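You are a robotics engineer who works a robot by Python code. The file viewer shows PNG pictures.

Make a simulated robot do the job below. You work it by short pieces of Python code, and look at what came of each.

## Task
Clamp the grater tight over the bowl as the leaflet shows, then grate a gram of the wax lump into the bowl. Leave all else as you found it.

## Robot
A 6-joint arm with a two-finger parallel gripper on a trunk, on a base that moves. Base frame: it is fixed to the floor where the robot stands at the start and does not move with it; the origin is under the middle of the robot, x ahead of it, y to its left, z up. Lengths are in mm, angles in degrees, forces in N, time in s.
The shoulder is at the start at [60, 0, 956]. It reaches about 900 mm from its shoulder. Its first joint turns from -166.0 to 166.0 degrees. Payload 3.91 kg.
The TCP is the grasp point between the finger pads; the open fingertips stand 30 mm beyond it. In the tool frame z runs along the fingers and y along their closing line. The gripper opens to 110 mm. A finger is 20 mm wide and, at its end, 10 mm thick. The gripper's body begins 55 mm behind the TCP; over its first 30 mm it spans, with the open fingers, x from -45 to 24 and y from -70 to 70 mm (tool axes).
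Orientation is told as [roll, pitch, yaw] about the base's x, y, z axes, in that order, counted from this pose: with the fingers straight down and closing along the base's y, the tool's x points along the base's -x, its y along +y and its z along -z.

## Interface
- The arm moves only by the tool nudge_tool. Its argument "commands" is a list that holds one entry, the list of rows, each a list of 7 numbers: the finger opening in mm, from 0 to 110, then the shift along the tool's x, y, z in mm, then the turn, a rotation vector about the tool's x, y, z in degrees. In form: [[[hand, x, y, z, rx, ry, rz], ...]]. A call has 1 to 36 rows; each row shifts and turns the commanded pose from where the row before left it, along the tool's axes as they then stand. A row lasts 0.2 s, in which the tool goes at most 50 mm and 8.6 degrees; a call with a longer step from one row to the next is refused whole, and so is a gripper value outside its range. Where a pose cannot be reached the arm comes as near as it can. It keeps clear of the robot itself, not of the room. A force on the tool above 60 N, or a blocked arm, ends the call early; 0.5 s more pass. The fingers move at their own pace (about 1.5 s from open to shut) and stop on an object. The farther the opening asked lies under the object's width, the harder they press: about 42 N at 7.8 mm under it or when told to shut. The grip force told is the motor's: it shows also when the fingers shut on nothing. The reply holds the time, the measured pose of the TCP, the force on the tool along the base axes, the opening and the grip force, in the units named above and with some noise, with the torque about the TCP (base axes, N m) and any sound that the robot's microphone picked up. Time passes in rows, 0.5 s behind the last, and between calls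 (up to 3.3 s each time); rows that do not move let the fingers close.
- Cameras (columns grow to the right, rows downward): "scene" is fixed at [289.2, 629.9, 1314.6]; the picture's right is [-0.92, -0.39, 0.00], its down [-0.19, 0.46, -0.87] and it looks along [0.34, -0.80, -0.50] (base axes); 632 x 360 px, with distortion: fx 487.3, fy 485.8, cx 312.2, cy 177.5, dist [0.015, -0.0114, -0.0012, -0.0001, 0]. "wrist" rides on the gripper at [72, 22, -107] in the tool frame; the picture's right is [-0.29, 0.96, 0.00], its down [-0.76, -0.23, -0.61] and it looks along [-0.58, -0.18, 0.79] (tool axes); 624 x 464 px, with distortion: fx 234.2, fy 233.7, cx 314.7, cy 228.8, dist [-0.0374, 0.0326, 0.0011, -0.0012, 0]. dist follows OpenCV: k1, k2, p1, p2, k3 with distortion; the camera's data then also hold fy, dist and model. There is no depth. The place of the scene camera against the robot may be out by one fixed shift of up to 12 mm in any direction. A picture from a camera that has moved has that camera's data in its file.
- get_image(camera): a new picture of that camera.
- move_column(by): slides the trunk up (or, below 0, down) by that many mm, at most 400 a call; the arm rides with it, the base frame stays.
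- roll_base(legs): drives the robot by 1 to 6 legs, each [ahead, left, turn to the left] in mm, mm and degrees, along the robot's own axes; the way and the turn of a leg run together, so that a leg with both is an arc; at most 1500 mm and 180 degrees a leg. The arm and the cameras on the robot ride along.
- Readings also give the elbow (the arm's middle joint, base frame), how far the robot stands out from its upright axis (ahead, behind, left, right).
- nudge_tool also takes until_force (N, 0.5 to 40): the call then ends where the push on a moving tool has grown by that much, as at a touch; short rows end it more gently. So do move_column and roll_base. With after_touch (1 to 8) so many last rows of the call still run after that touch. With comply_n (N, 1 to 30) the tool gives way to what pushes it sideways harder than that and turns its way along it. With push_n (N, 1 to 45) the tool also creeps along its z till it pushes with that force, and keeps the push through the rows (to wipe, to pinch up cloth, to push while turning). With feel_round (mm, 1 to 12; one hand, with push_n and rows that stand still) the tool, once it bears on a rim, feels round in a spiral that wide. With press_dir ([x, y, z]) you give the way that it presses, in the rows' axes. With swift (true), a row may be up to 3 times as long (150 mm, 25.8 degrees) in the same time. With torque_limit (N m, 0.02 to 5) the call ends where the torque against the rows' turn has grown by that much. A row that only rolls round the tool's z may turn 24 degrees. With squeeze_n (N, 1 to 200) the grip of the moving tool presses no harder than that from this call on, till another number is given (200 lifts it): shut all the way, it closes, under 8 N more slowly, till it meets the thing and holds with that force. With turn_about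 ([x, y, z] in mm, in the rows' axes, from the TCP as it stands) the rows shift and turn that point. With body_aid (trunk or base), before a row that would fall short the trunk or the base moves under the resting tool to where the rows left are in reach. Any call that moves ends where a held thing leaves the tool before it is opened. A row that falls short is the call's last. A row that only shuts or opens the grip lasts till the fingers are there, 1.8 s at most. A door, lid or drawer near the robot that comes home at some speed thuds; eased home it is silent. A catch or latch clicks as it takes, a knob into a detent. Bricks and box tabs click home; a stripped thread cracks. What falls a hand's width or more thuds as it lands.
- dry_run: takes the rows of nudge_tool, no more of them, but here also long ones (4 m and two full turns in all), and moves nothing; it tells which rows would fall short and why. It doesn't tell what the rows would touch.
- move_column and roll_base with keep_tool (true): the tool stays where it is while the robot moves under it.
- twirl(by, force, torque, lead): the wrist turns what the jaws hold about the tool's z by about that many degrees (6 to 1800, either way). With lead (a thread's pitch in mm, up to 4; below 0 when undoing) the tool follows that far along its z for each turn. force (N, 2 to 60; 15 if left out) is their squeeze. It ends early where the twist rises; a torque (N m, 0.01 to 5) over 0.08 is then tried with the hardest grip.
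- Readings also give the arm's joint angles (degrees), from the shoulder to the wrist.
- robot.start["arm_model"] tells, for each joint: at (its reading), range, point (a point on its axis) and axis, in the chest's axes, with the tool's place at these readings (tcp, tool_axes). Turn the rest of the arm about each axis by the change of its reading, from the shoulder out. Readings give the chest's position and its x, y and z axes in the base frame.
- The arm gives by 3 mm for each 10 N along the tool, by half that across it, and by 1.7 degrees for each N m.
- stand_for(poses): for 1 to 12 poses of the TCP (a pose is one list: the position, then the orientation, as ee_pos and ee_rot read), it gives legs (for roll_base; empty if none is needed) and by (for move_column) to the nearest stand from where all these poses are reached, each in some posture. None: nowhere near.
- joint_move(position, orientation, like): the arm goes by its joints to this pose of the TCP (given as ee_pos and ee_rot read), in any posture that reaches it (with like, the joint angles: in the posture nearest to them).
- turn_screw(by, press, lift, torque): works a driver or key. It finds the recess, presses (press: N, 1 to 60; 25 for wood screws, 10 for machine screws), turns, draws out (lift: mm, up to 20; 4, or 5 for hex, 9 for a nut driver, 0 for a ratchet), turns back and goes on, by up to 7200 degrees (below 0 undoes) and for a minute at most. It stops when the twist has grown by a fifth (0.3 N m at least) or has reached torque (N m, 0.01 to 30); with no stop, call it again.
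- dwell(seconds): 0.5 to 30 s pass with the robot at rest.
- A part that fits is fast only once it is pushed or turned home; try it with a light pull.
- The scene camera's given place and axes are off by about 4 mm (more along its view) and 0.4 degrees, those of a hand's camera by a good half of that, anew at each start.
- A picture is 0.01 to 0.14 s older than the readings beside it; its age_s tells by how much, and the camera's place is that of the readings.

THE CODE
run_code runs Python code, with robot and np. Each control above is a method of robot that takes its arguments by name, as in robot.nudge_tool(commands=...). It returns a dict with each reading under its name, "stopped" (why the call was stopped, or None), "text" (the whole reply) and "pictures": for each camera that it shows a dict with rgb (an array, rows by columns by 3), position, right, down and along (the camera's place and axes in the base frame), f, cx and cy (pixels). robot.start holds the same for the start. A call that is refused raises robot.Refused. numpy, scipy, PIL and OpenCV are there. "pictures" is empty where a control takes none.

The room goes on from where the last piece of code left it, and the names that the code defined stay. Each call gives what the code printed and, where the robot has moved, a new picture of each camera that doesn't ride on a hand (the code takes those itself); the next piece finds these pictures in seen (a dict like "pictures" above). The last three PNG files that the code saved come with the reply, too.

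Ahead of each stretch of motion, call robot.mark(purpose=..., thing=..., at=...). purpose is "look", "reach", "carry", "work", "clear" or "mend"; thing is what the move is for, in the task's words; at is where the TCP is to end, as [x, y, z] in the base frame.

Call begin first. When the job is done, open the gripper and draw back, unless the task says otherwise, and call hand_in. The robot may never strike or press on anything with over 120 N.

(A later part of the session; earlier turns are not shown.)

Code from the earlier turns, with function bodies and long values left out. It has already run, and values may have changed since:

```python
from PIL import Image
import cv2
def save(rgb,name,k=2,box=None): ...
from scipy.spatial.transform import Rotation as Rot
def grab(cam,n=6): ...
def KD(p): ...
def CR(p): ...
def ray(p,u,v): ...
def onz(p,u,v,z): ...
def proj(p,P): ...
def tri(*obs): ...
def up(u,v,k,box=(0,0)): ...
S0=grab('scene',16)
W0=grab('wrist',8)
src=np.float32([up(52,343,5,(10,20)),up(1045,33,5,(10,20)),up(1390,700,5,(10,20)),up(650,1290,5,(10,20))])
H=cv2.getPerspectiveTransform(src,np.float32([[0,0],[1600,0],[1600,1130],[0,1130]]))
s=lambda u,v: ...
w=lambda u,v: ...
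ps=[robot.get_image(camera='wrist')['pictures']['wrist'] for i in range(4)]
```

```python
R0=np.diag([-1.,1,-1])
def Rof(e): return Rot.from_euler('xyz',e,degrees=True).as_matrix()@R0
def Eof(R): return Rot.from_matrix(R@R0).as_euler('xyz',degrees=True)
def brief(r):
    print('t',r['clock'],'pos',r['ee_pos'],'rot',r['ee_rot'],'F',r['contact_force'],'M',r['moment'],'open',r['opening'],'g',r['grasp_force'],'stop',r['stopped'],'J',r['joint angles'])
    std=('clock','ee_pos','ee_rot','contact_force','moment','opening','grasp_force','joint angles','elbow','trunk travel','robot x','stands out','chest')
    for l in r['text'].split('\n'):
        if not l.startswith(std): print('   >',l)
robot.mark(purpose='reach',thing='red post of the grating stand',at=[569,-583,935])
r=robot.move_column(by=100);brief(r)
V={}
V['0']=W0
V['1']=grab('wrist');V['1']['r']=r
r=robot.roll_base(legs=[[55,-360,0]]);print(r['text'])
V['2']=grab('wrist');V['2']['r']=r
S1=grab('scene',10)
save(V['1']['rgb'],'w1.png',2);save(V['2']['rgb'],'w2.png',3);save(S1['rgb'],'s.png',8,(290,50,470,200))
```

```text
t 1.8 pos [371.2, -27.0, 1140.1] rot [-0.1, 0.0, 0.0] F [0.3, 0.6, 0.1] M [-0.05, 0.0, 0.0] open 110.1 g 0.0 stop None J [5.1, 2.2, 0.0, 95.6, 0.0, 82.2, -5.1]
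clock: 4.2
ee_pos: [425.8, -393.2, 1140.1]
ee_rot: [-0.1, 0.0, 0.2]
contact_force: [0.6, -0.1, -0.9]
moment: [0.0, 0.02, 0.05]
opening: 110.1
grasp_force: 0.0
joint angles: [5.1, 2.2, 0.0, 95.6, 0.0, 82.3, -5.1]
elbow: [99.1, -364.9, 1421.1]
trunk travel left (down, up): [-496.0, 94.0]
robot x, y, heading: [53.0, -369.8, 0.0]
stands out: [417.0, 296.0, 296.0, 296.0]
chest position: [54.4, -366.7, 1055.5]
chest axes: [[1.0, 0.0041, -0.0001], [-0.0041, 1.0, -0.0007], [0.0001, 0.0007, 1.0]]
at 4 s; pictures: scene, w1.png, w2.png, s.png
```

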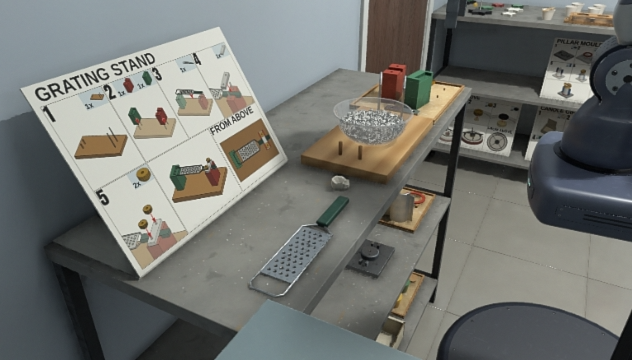

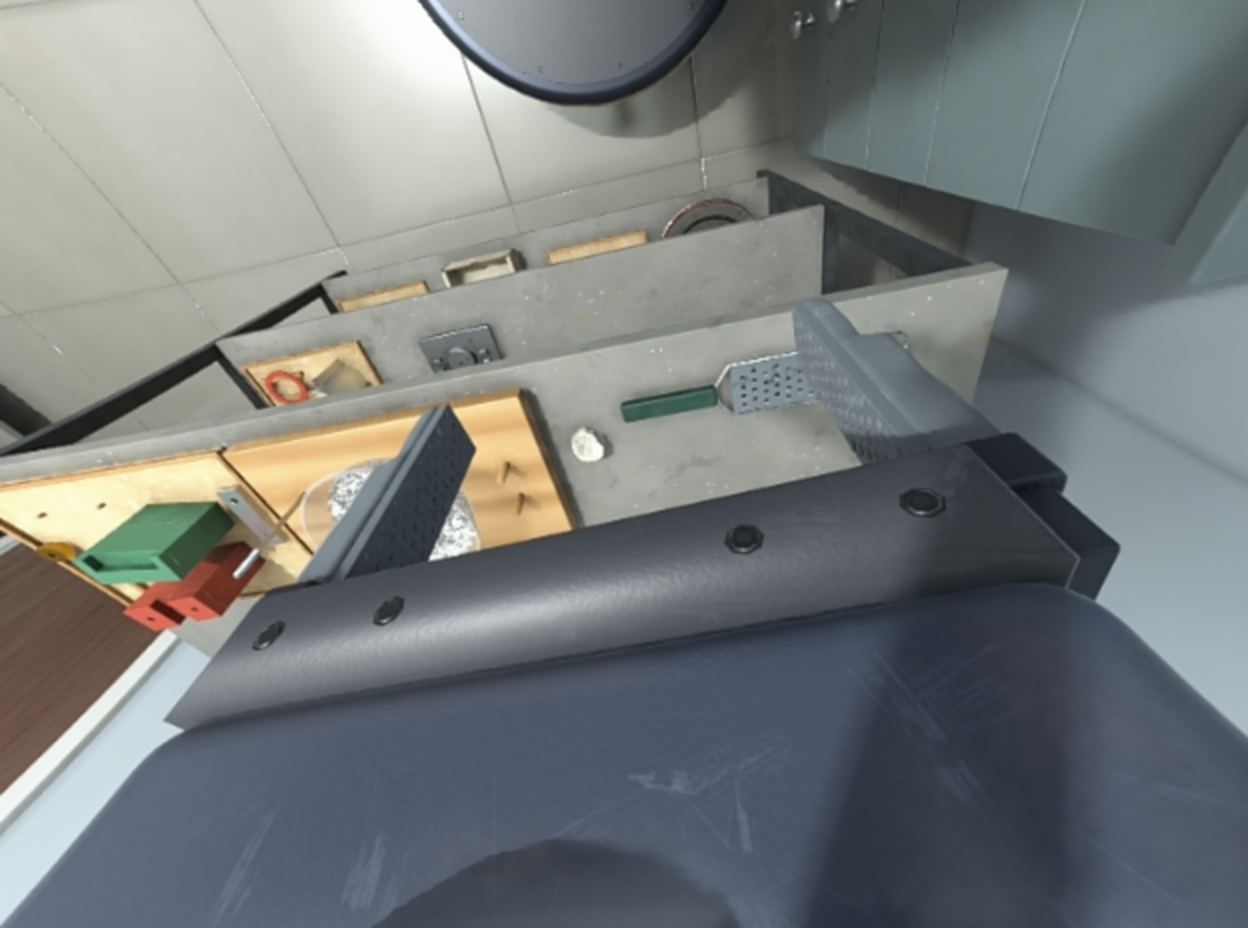

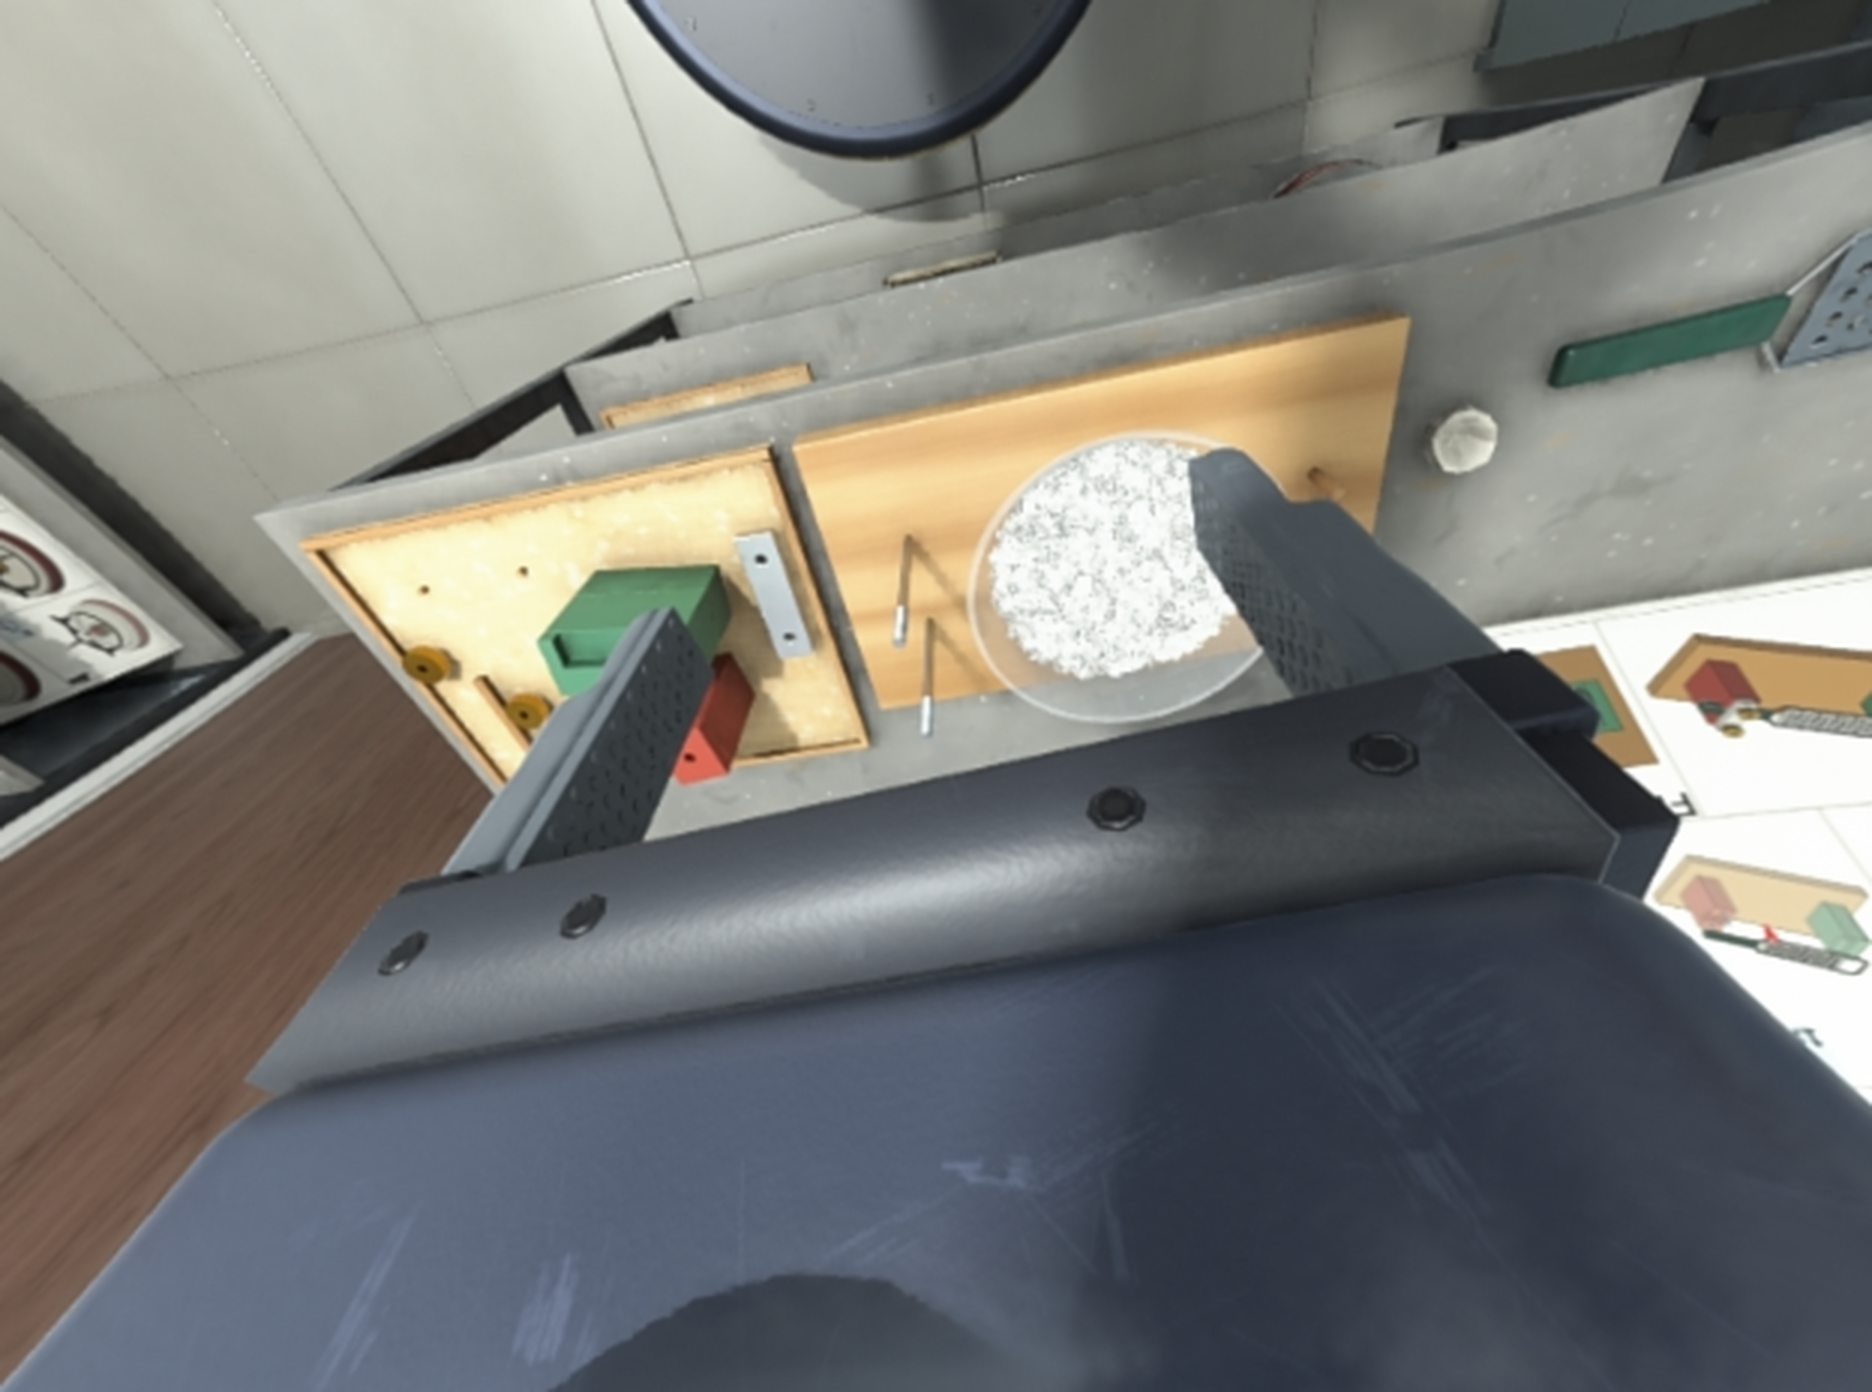

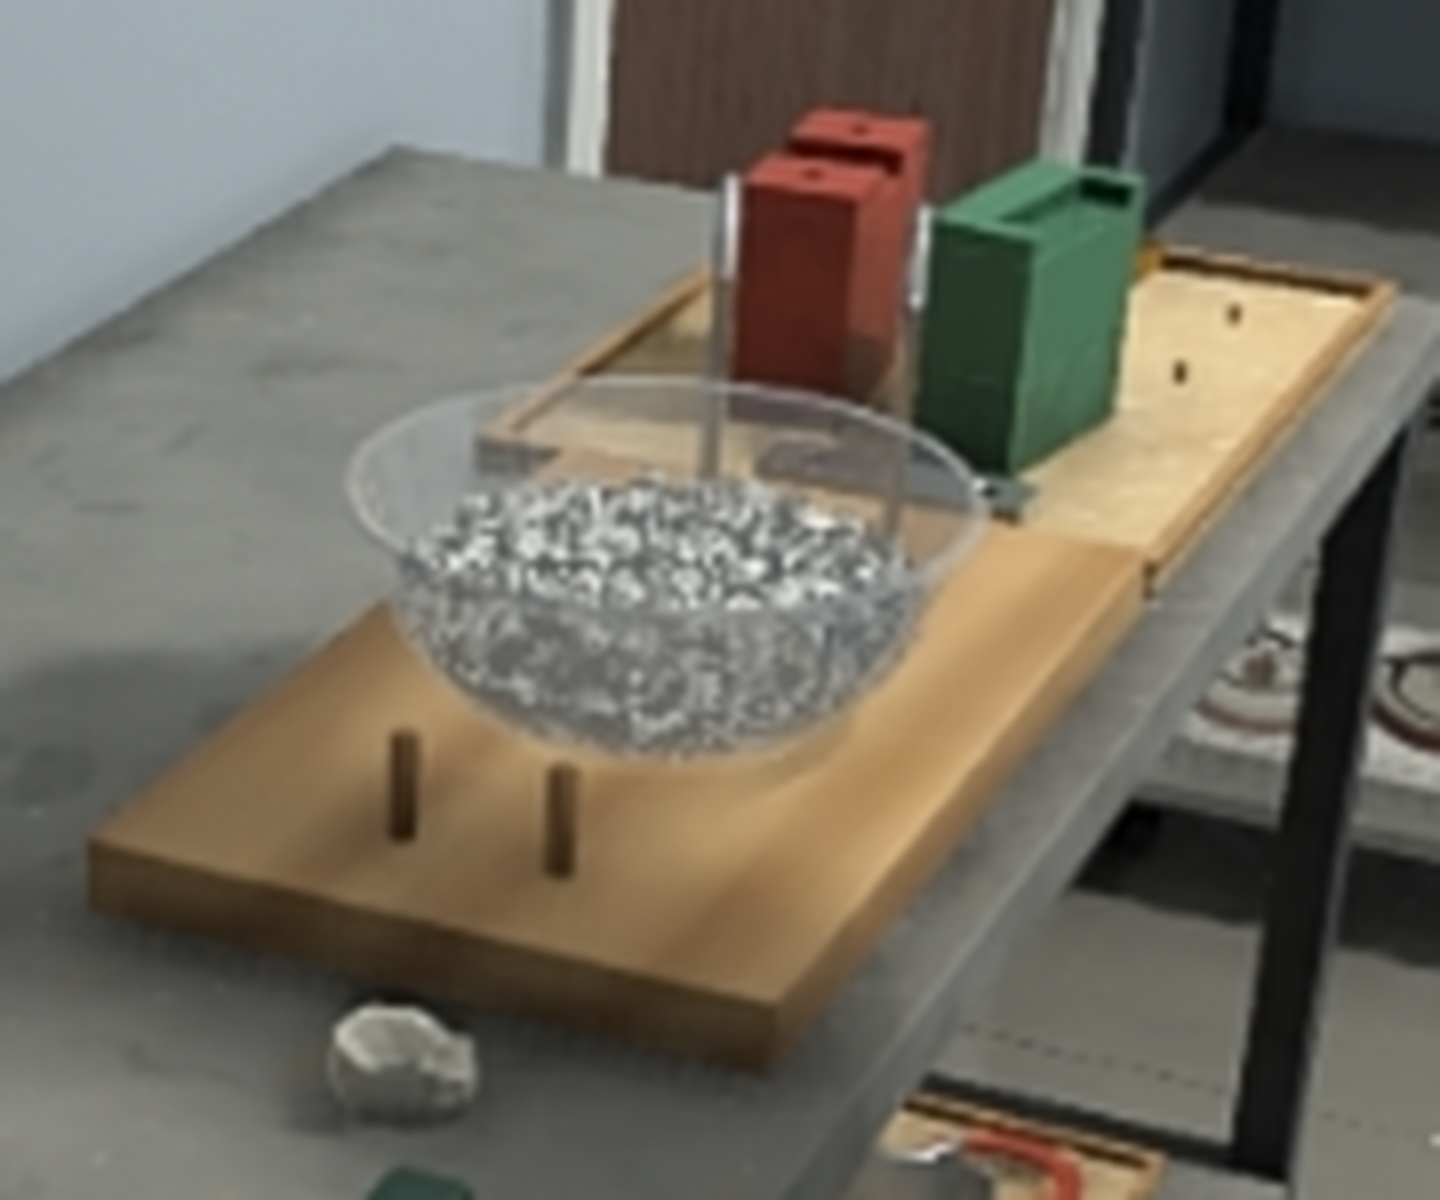

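```python
save(V['2']['rgb'],'w2.png',8,(110,140,330,280));save(V['1']['rgb'],'w1.png',8,(0,200,200,330))
a=lambda u,v:(V['2'],*up(u,v,3))
print('red hole near',tri(a(689,758),w(320,913)))
print('stud top',tri(a(899,641),w(412,870)))
print('stud base',tri(a(910,539),w(733,500)))
print('pin base',tri(a(1316,473),w(1452,402)))
print('board c',tri(a(1409,319),w(1480,185)))
print('board c2',tri(a(795,446),w(415,378)))
print('green bottom',tri(a(717,566),w(425,518)))
print('bar hole',tri(a(761,559),w(480,517)))
b=lambda u,v:(V['1'],*up(u,v,2))
print('nut',tri(a(424,665),b(54,552)))
```

```text
red hole near (array([ 593.6, -608.1,  931.1]), [0.8, 0.8])
stud top (array([ 521.2, -443.5,  977.1]), [1.5, 1.5])
stud base (array([ 521.4, -443.5,  867.5]), [0.5, 0.5])
pin base (array([ 548.6, -213.4,  864.4]), [0.6, 0.6])
board c (array([ 480.5, -170.2,  862.1]), [0.3, 0.3])
board c2 (array([ 452.3, -485.9,  866.6]), [1.1, 1.1])
green bottom (array([ 512.5, -569.3,  849.7]), [1.3, 1.3])
bar hole (array([ 511.6, -536.7,  858.8]), [0.5, 0.5])
nut (array([ 516. , -787. ,  864.9]), [0.9, 0.9])
at 4 s; pictures: w2.png, w1.png
```

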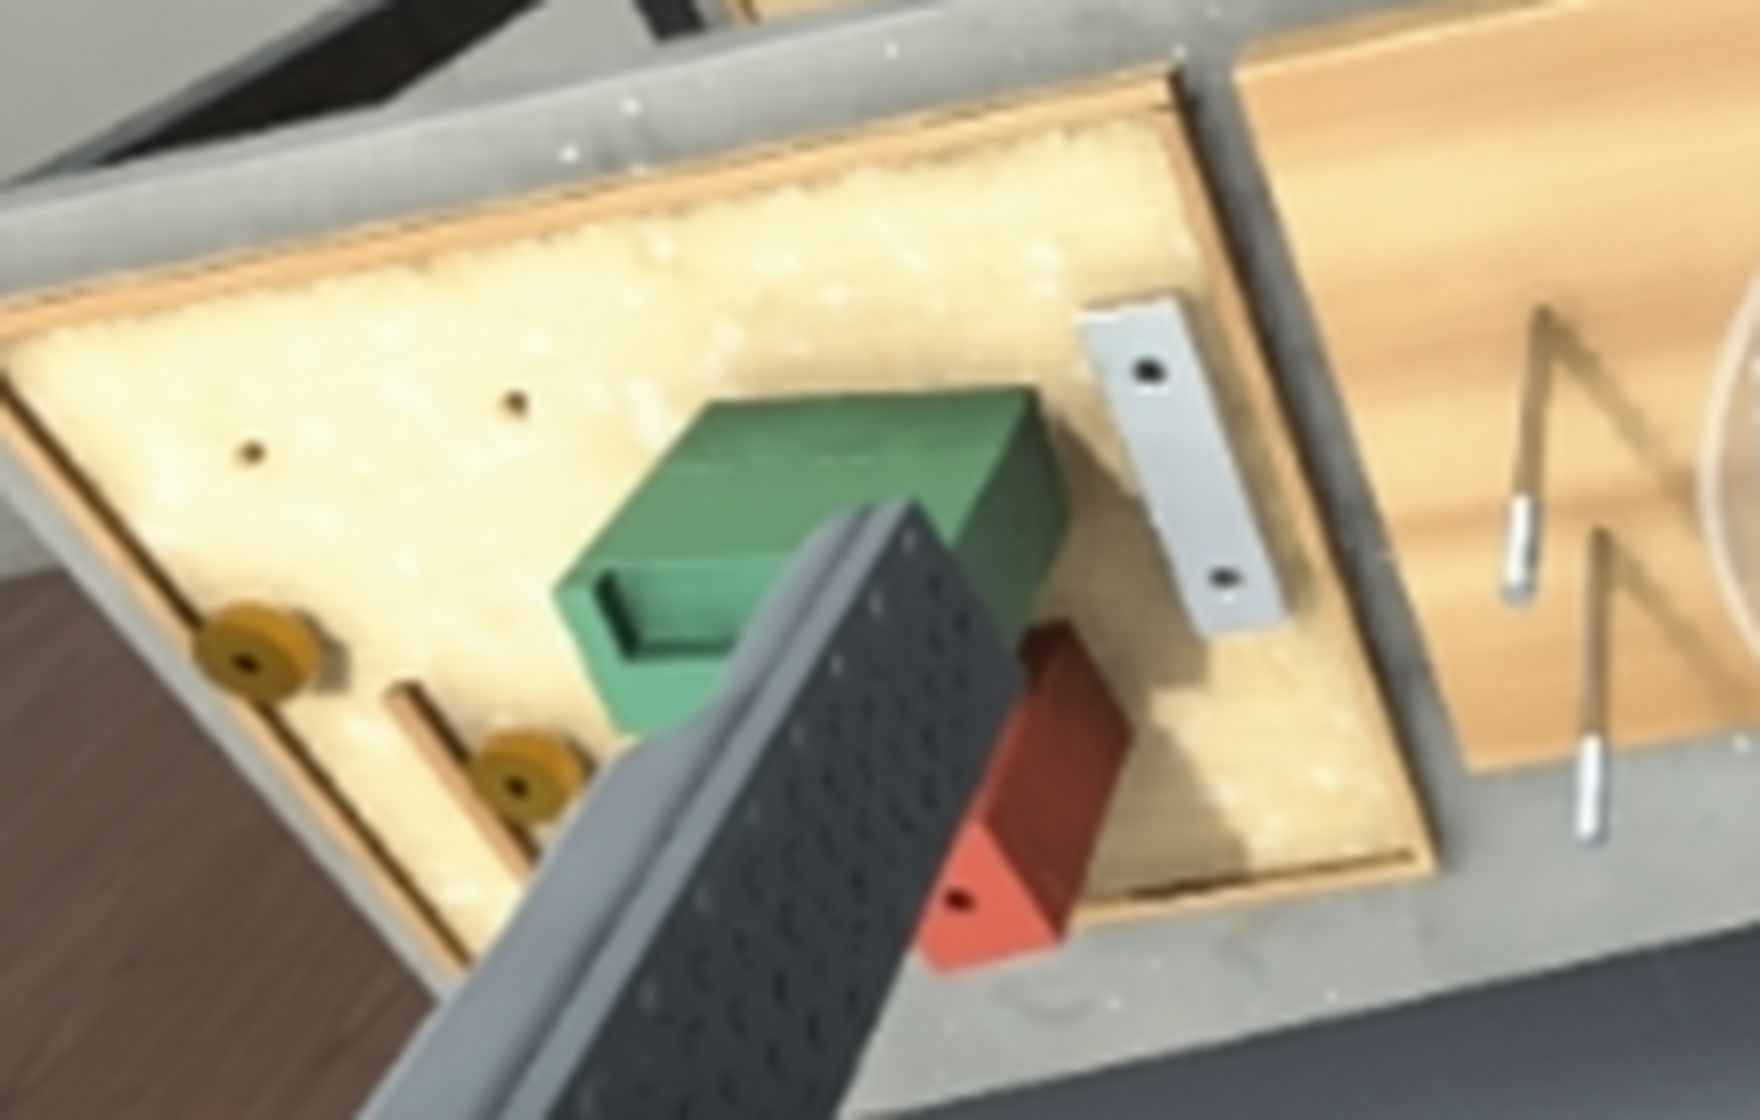

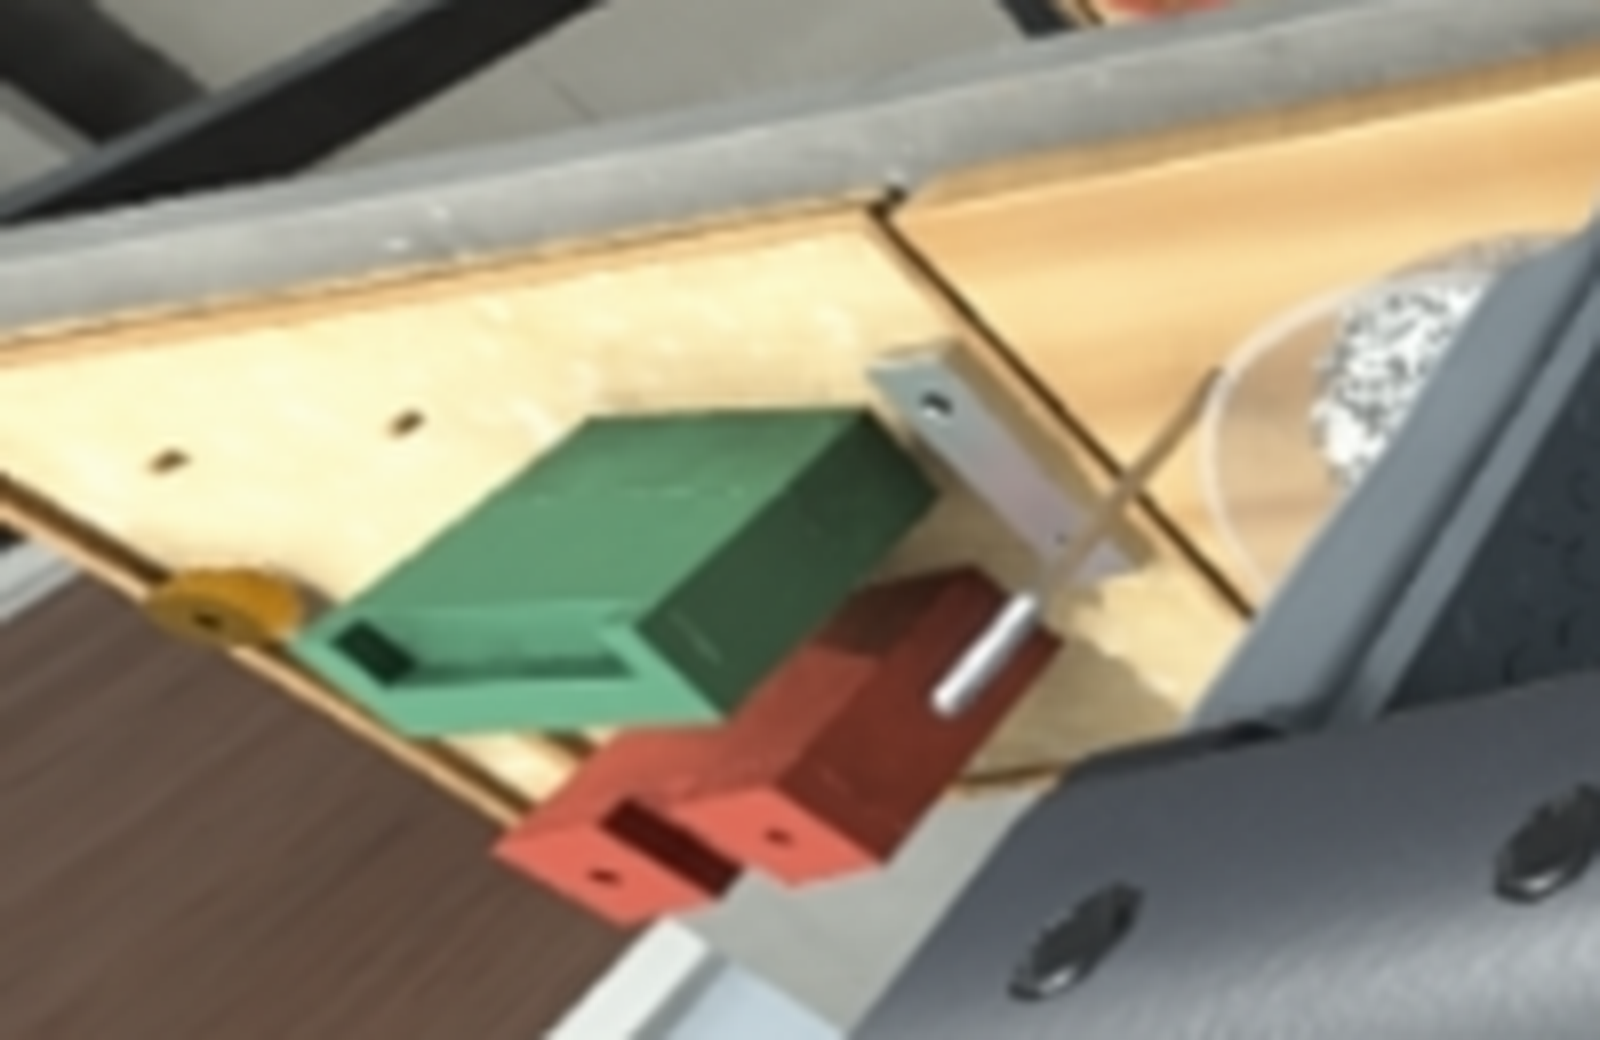

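```python
from scipy.interpolate import PchipInterpolator, CubicSpline
last=r; hand=110.0
def plan(wps,op=None,v=38.,w=7.5,start=None,blend=25.,n=None,hold=0):
    """wps: list of (pos, euler or None); rounded corners, eased timing"""
    P0=np.array(last['ee_pos'],float) if start is None else np.array(start[0],float)
    Rs=[Rof(last['ee_rot'] if start is None else start[1])];Ps=[P0]
    for p,e in wps: Ps.append(np.array(p,float));Rs.append(Rs[-1] if e is None else Rof(e))
    rv=[np.zeros(3)]+[Rot.from_matrix(R@Rs[0].T).as_rotvec(degrees=True) for R in Rs[1:]]
    Q=np.c_[np.array(Ps),np.array(rv)*v/w]
    seg=[max(np.linalg.norm(d[:3]),np.linalg.norm(d[3:]),1e-3) for d in np.diff(Q,axis=0)]
    s=np.r_[0,np.cumsum(seg)];L=s[-1]
    f=lambda t:np.array([np.interp(t,s,Q[:,k]) for k in range(6)])
    def g(t):
        h=min(blend,t,L-t)
        return f(t) if h<1e-6 else np.mean([f(t+x) for x in np.linspace(-h,h,15)],0)
    if n is None: n=max(2,int(np.ceil(L/v))+2)
    wt=np.minimum(1,np.minimum(np.arange(1,n+1),np.arange(n,0,-1))/3.);ts=np.cumsum(wt)/wt.sum()*L
    rows=[];P=P0;R=Rs[0];o1=hand if op is None else op
    for t in ts:
        q=g(min(t,L));Rn=Rot.from_rotvec(q[3:]*w/v,degrees=True).as_matrix()@Rs[0]
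        rows.append([float(o1),*map(float,R.T@(q[:3]-P)),*map(float,Rot.from_matrix(R.T@Rn).as_rotvec(degrees=True))]);P=q[:3];R=Rn
    rows+=[[float(o1),0,0,0,0,0,0]]*hold
    return rows
def run(rows,**kw):
    global last,hand
    last=robot.nudge_tool(commands=[rows],**kw);hand=rows[-1][0];brief(last);return last
def go(wps,op=None,kw={},**k): return run(plan(wps,op,**k),**kw)
def snap(name,n=8):
    V[name]=grab('wrist',n);V[name]['r']=last;return V[name]
print(robot.dry_run(commands=[plan([([535,-480,1080],[0,0,-2]),([590,-635,1020],[0,0,-5])])])['text'])
go([([530,-480,1080],[0,0,-2])]);snap('3')
go([([585,-632,1015],[0,0,-5])]);snap('4')
save(V['3']['rgb'],'w3.png',3,(0,0,624,340));save(V['4']['rgb'],'w4.png',3,(0,0,624,340))
```

```text
every row is in reach
t 6.5 pos [529.8, -480.1, 1080.2] rot [0.1, -0.1, -1.9] F [0.1, -0.2, 0.2] M [-0.04, 0.0, 0.03] open 110.1 g 0.1 stop None J [15.7, 23.1, 0.0, 82.0, 0.2, 74.9, -13.5]
   > joints allow a turn about the tool's z of: [180.0, -150.0]
t 8.5 pos [586.3, -633.0, 1012.6] rot [-0.1, 0.1, -5.1] F [0.3, -0.3, -0.1] M [0.02, 0.03, -0.03] open 110.1 g 0.0 stop None J [29.5, 43.0, 0.0, 63.3, -0.2, 73.7, -24.1]
   > joints allow a turn about the tool's z of: [190.0, -140.0]
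at 8 s; pictures: scene, w3.png, w4.png
```

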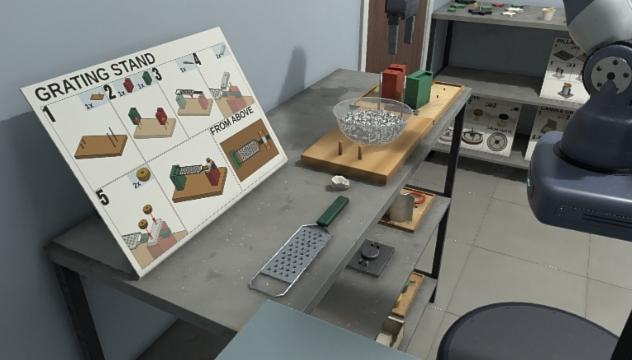

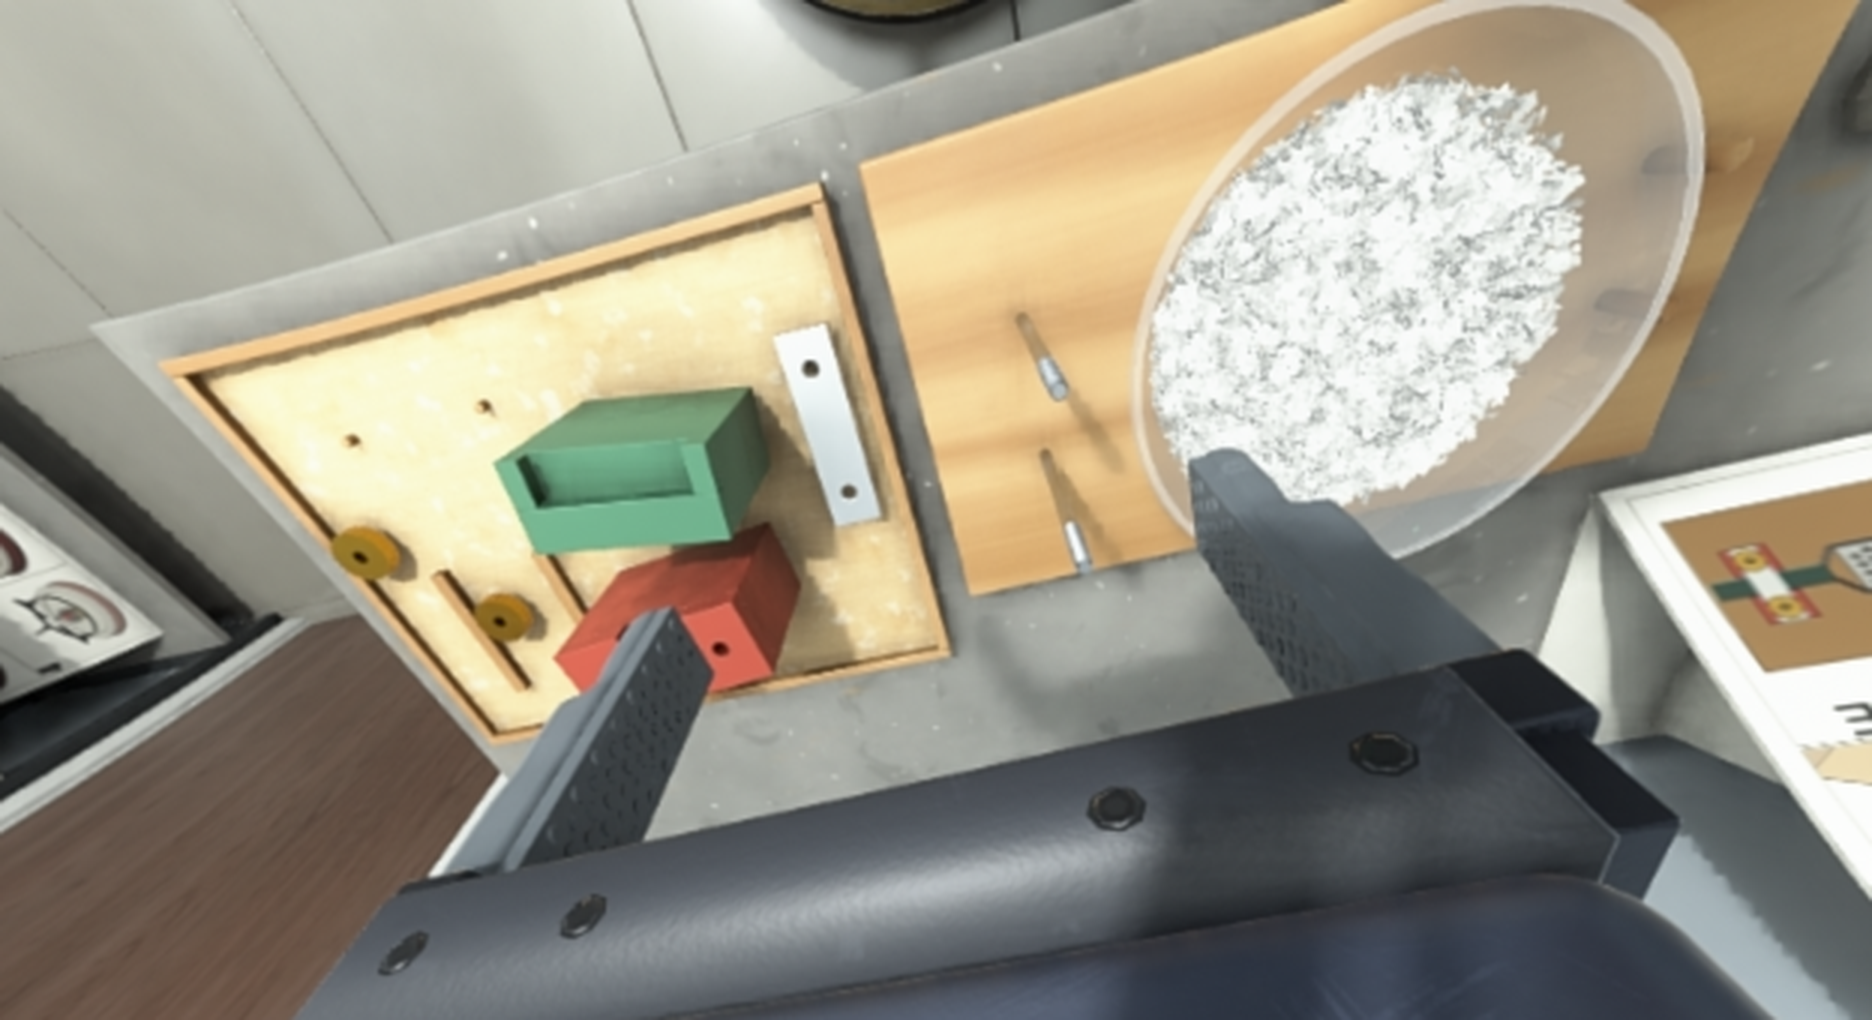

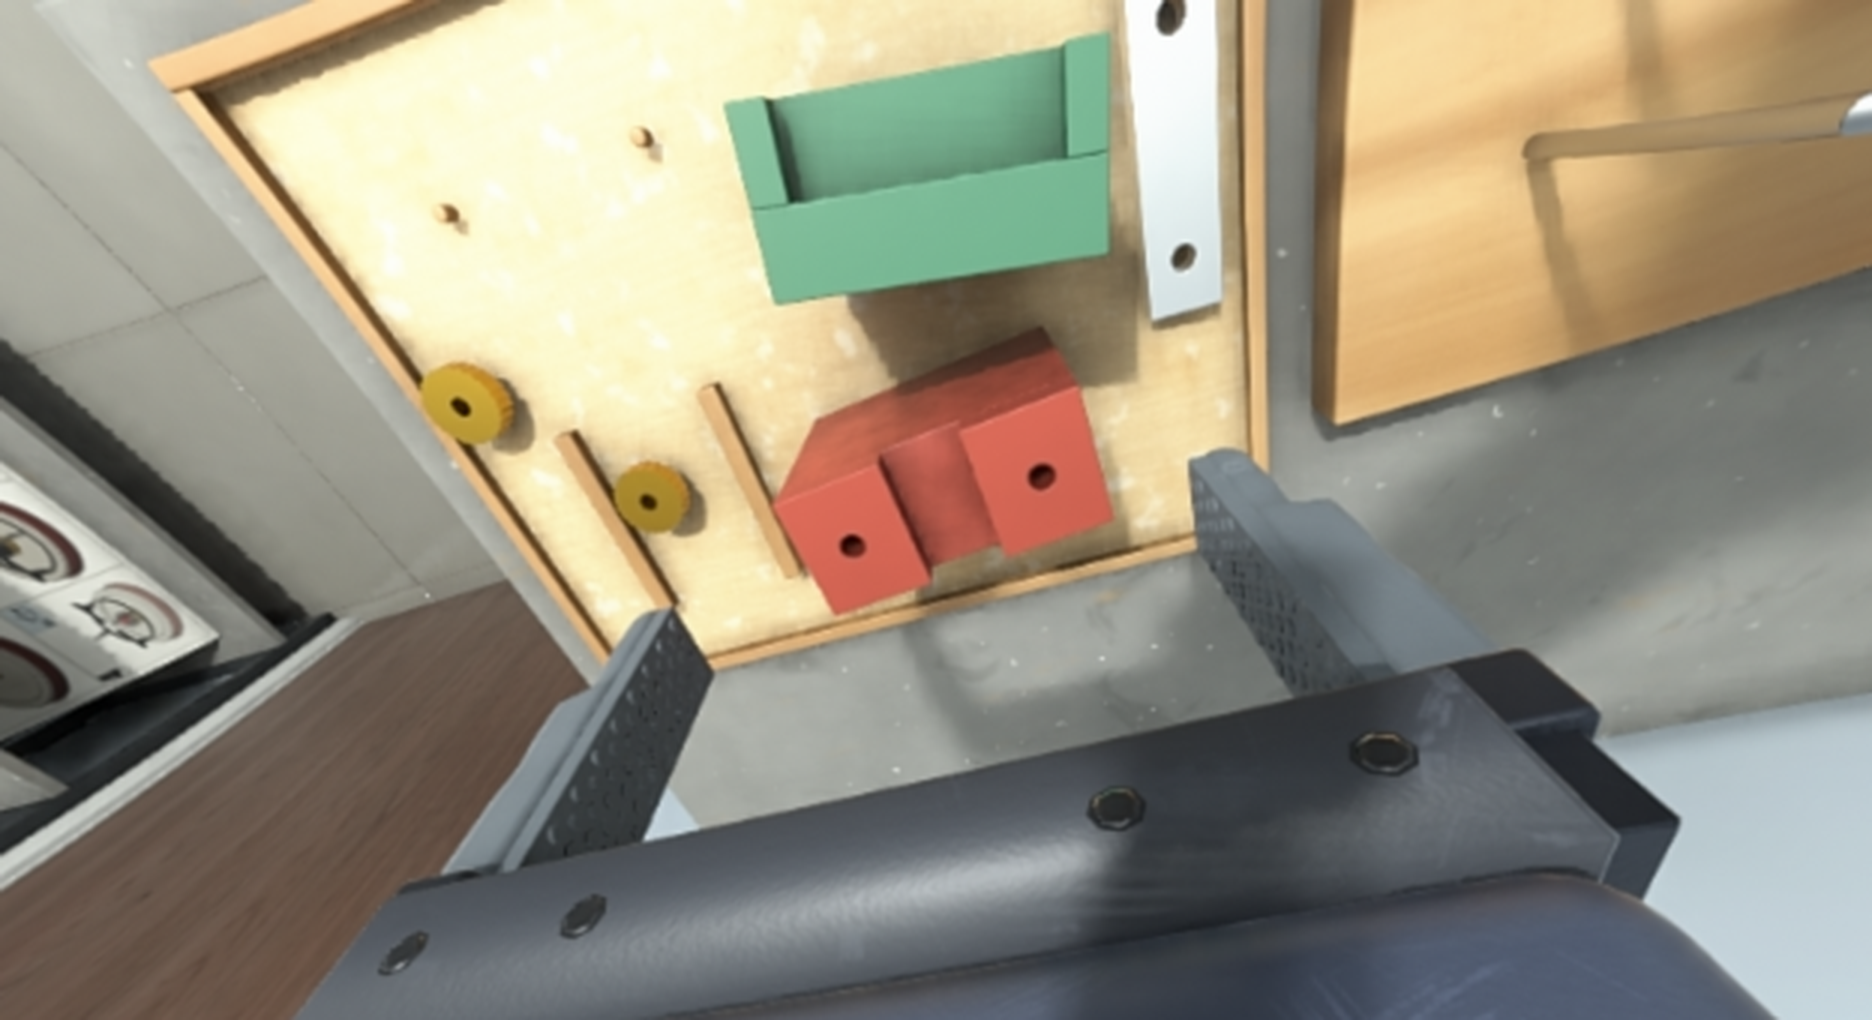

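```python
OBS={}
def add(view,k,box,**pts):
    for n,(u,v) in pts.items(): OBS.setdefault(n,{})[view]=up(u,v,k,box)
add('0',6,(0,200),rh1=(320,913),rh2=(152,950),s1t=(412,870),s1b=(733,500),p1b=(1452,404),bc1=(1480,185),bc2=(415,378),bh1=(481,517),g1=(145,765),g2=(250,825),r1=(298,870),r2=(428,927),r4=(35,938),r3=(185,985))
add('1',8,(0,200),rh1=(776,836),rh2=(604,877),s1t=(944,708),s1b=(1218,374),bh1=(935,405),bh2=(1064,538),g1=(637,626),g2=(726,716),g3=(405,737),g4=(288,648),r1=(771,784),r2=(883,863),r3=(622,925),r4=(492,851),n1=(207,621))
add('2',8,(110,140),rh1=(958,901),s1t=(1518,592),s2t=(1588,832),s1b=(1542,316),s2b=(1602,535),bh1=(1149,371),bh2=(1224,577),g4=(553,592),g3=(622,737),n1=(246,663),n2=(516,786),bc2=(1236,72),bc3=(1470,772),r1=(985,820),r2=(1060,940))
add('2',3,(0,0),p1b=(1316,474),bc1=(1409,319))
add('3',3,(0,0),rh1=(720,648),s1t=(1059,392),s2t=(1084,567),s1b=(1022,318),s2b=(1046,454),bh1=(810,368),bh2=(848.5,491),g1=(705,444),g2=(730,540),g3=(536,552),g4=(495,463),n1=(360,556),n2=(499,621),bc2=(861,166),bc3=(971,596),bc4=(1646,451),r1=(736,598),r2=(772,676),r4=(555,657))
add('4',3,(0,0),rh1=(1041.5,476),rh2=(852.5,544.5),s2b=(1534,149),bh1=(1169.5,15),bh2=(1183,256.5),g1=(1109,34),g2=(1108,252),g3=(777,304),g4=(725,103),n1=(460,406),n2=(648,501),bc3=(1337,423),r1=(1079,386),r2=(1113,517),r3=(836,615),r4=(776,505))
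for n,o in OBS.items():
    if len(o)>1:
        print(n,*tri(*[(V[v],*uv) for v,uv in o.items()]), *(tri(*[(V[v],*uv) for v,uv in o.items() if v in '234']) if sum(v in '234' for v in o)>1 else ''))
p=V['4'];Rt=Rof(last['ee_rot']);Pt=np.array(last['ee_pos'])
print(Rt.T@(p['position']-Pt), Rt.T@CR(p))
for u,v in[(669,608),(713,673),(1189,460),(1197,546)]:
    o,d=ray(p,*up(u,v,3));o=Rt.T@(o-Pt);d=Rt.T@d;print((o+d*(30-o[2])/d[2]).round(1))
for k in '1234':
    p=V[k];Rt=Rof(p['r']['ee_rot']);Pt=np.array(p['r']['ee_pos']);print(Rt.T@(p['position']-Pt),Rot.from_matrix(Rt.T@CR(p)).as_rotvec(degrees=True))
```

```text
rh1 [ 591.8 -605.9  933. ] [1.5, 1.3, 1.0, 0.8, 0.1] [ 591.4 -606.   932.8] [0.6, 0.5, 0.4]
rh2 [ 591.7 -663.1  933.6] [1.3, 1.5, 1.0]
s1t [ 520.9 -443.   978.8] [1.6, 2.0, 2.0, 0.5] [ 520.1 -443.2  977.7] [0.9, 0.9]
s1b [ 520.2 -443.4  868.8] [1.6, 1.0, 1.3, 0.9] [ 518.4 -443.4  871.9] [0.6, 0.6]
p1b [ 549.  -213.5  864.8] [0.7, 0.7]
bc1 [ 480.5 -170.2  862.1] [0.3, 0.3]
bc2 [ 452.  -486.2  866.8] [1.5, 1.2, 0.7] [ 451.1 -486.1  868.3] [0.6, 0.6]
bh1 [ 511.1 -536.2  860.3] [1.3, 1.8, 0.7, 1.0, 0.4] [ 510.8 -536.3  859.1] [0.4, 0.5, 0.3]
g1 [ 511.6 -565.9  932.7] [1.7, 1.0, 1.4, 1.1] [ 510.6 -566.3  930.6] [0.1, 0.1]
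g2 [ 546.8 -575.7  932.5] [0.9, 1.0, 0.1, 0.2] [ 546.7 -575.6  932.7] [0.1, 0.1]
r1 [ 572.3 -589.   931.9] [0.8, 2.0, 0.8, 2.0, 1.1] [ 573.2 -589.6  929.2] [1.2, 1.3, 0.5]
r2 [ 612.  -590.8  932. ] [1.5, 1.4, 1.8, 0.9, 0.7] [ 611.4 -590.8  931.9] [1.3, 1.4, 0.3]
r4 [ 572.1 -677.1  934. ] [1.6, 1.8, 1.1, 0.6] [ 572.1 -678.5  931.5] [0.2, 0.2]
r3 [ 612.2 -678.6  933.6] [2.1, 1.7, 1.7]
bh2 [ 567.2 -542.9  861.1] [0.7, 0.5, 0.9, 0.8] [ 567.8 -542.9  859.5] [0.7, 0.6, 0.3]
g3 [ 526.6 -650.8  935.1] [1.0, 0.6, 1.3, 0.9] [ 526.9 -651.9  932.8] [0.4, 1.0, 0.6]
g4 [ 491.1 -641.8  935. ] [1.4, 1.0, 1.0, 0.8] [ 491.1 -643.   932.4] [0.3, 0.3, 0.1]
n1 [ 516.7 -787.2  868. ] [1.3, 1.0, 1.0, 0.7] [ 517.  -790.4  864.3] [0.3, 0.5, 0.1]
s2t [ 577.8 -448.5  976.3] [1.5, 1.5] [ 577.8 -448.5  976.3] [1.5, 1.5]
s2b [ 578.5 -448.1  867. ] [0.9, 1.0, 0.5] [ 578.5 -448.1  867. ] [0.9, 1.0, 0.5]
n2 [ 571.5 -750.   864.8] [0.3, 0.2, 0.2] [ 571.5 -750.   864.8] [0.3, 0.2, 0.2]
bc3 [ 638.  -503.2  867.4] [0.7, 0.9, 0.2] [ 638.  -503.2  867.4] [0.7, 0.9, 0.2]
[  71.65585751   23.25063789 -108.41584719] [[-0.29081149 -0.76084074 -0.58010335]
 [ 0.95674527 -0.2292346  -0.17888238]
 [ 0.00312262 -0.60702968  0.79470216]]
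[ 10.9 -61.8  30. ]
[ -8.7 -61.   30. ]
[11.4 55.5 30. ]
[-8.2 55.4 30. ]
[  70.5          20.31444037 -106.33561733] [-25.7267506  -34.77318583 102.51722827]
[  72.22381239   21.76720365 -106.03815242] [-25.80478672 -34.78817249 102.49826932]
[  71.5450508    21.12167964 -107.98833435] [-25.77932962 -34.64918715 102.63294578]
[  71.65585751   23.25063789 -108.41584719] [-25.55939115 -34.81669852 102.54095579]
at 8 s; pictures: none, as the robot has not moved
```

```python
from PIL import ImageDraw
for i in range(3):
    q=robot.get_image(camera='wrist');print(q['pictures']['wrist']['position'],q['taken'])
print(V['4']['position'])
def sheet(items,name,h=12,k=16,cols=4,mark=True):
    n=len(items);S=(2*h+1)*k;rows=(n+cols-1)//cols
    out=Image.new('RGB',(S*min(cols,n),S*rows));org=[]
    for i,(p,u,v,lab) in enumerate(items):
        x0=int(round(u))-h;y0=int(round(v))-h
        im=Image.fromarray(np.clip(p['rgb'],0,255).astype(np.uint8)).crop((x0,y0,x0+2*h+1,y0+2*h+1)).resize((S,S),Image.BICUBIC)
        d=ImageDraw.Draw(im);cx=(u-x0+.5)*k;cy=(v-y0+.5)*k
        if mark: d.line([cx-6,cy,cx+6,cy],fill=(255,0,255));d.line([cx,cy-6,cx,cy+6],fill=(255,0,255))
        d.text((3,3),lab,fill=(0,0,255));out.paste(im,((i%cols)*S,(i//cols)*S));org.append((x0,y0))
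    out.save(name)
    return lambda X,Y:up(X%S,Y%S,k,org[int(Y//S)*cols+int(X//S)])
save(np.clip(V['4']['rgb']*1.6,0,255),'a.png',12,(160,190,260,300));save(np.clip(V['4']['rgb']*1.6,0,255),'b.png',12,(380,135,500,245))
```

```text
[ 517.2 -603.3 1121.1] 
[ 517.2 -603.3 1121.1] 
[ 517.2 -603.3 1121.1] 
[ 517.2 -603.3 1121.1]
at 8 s; pictures: a.png, b.png
```

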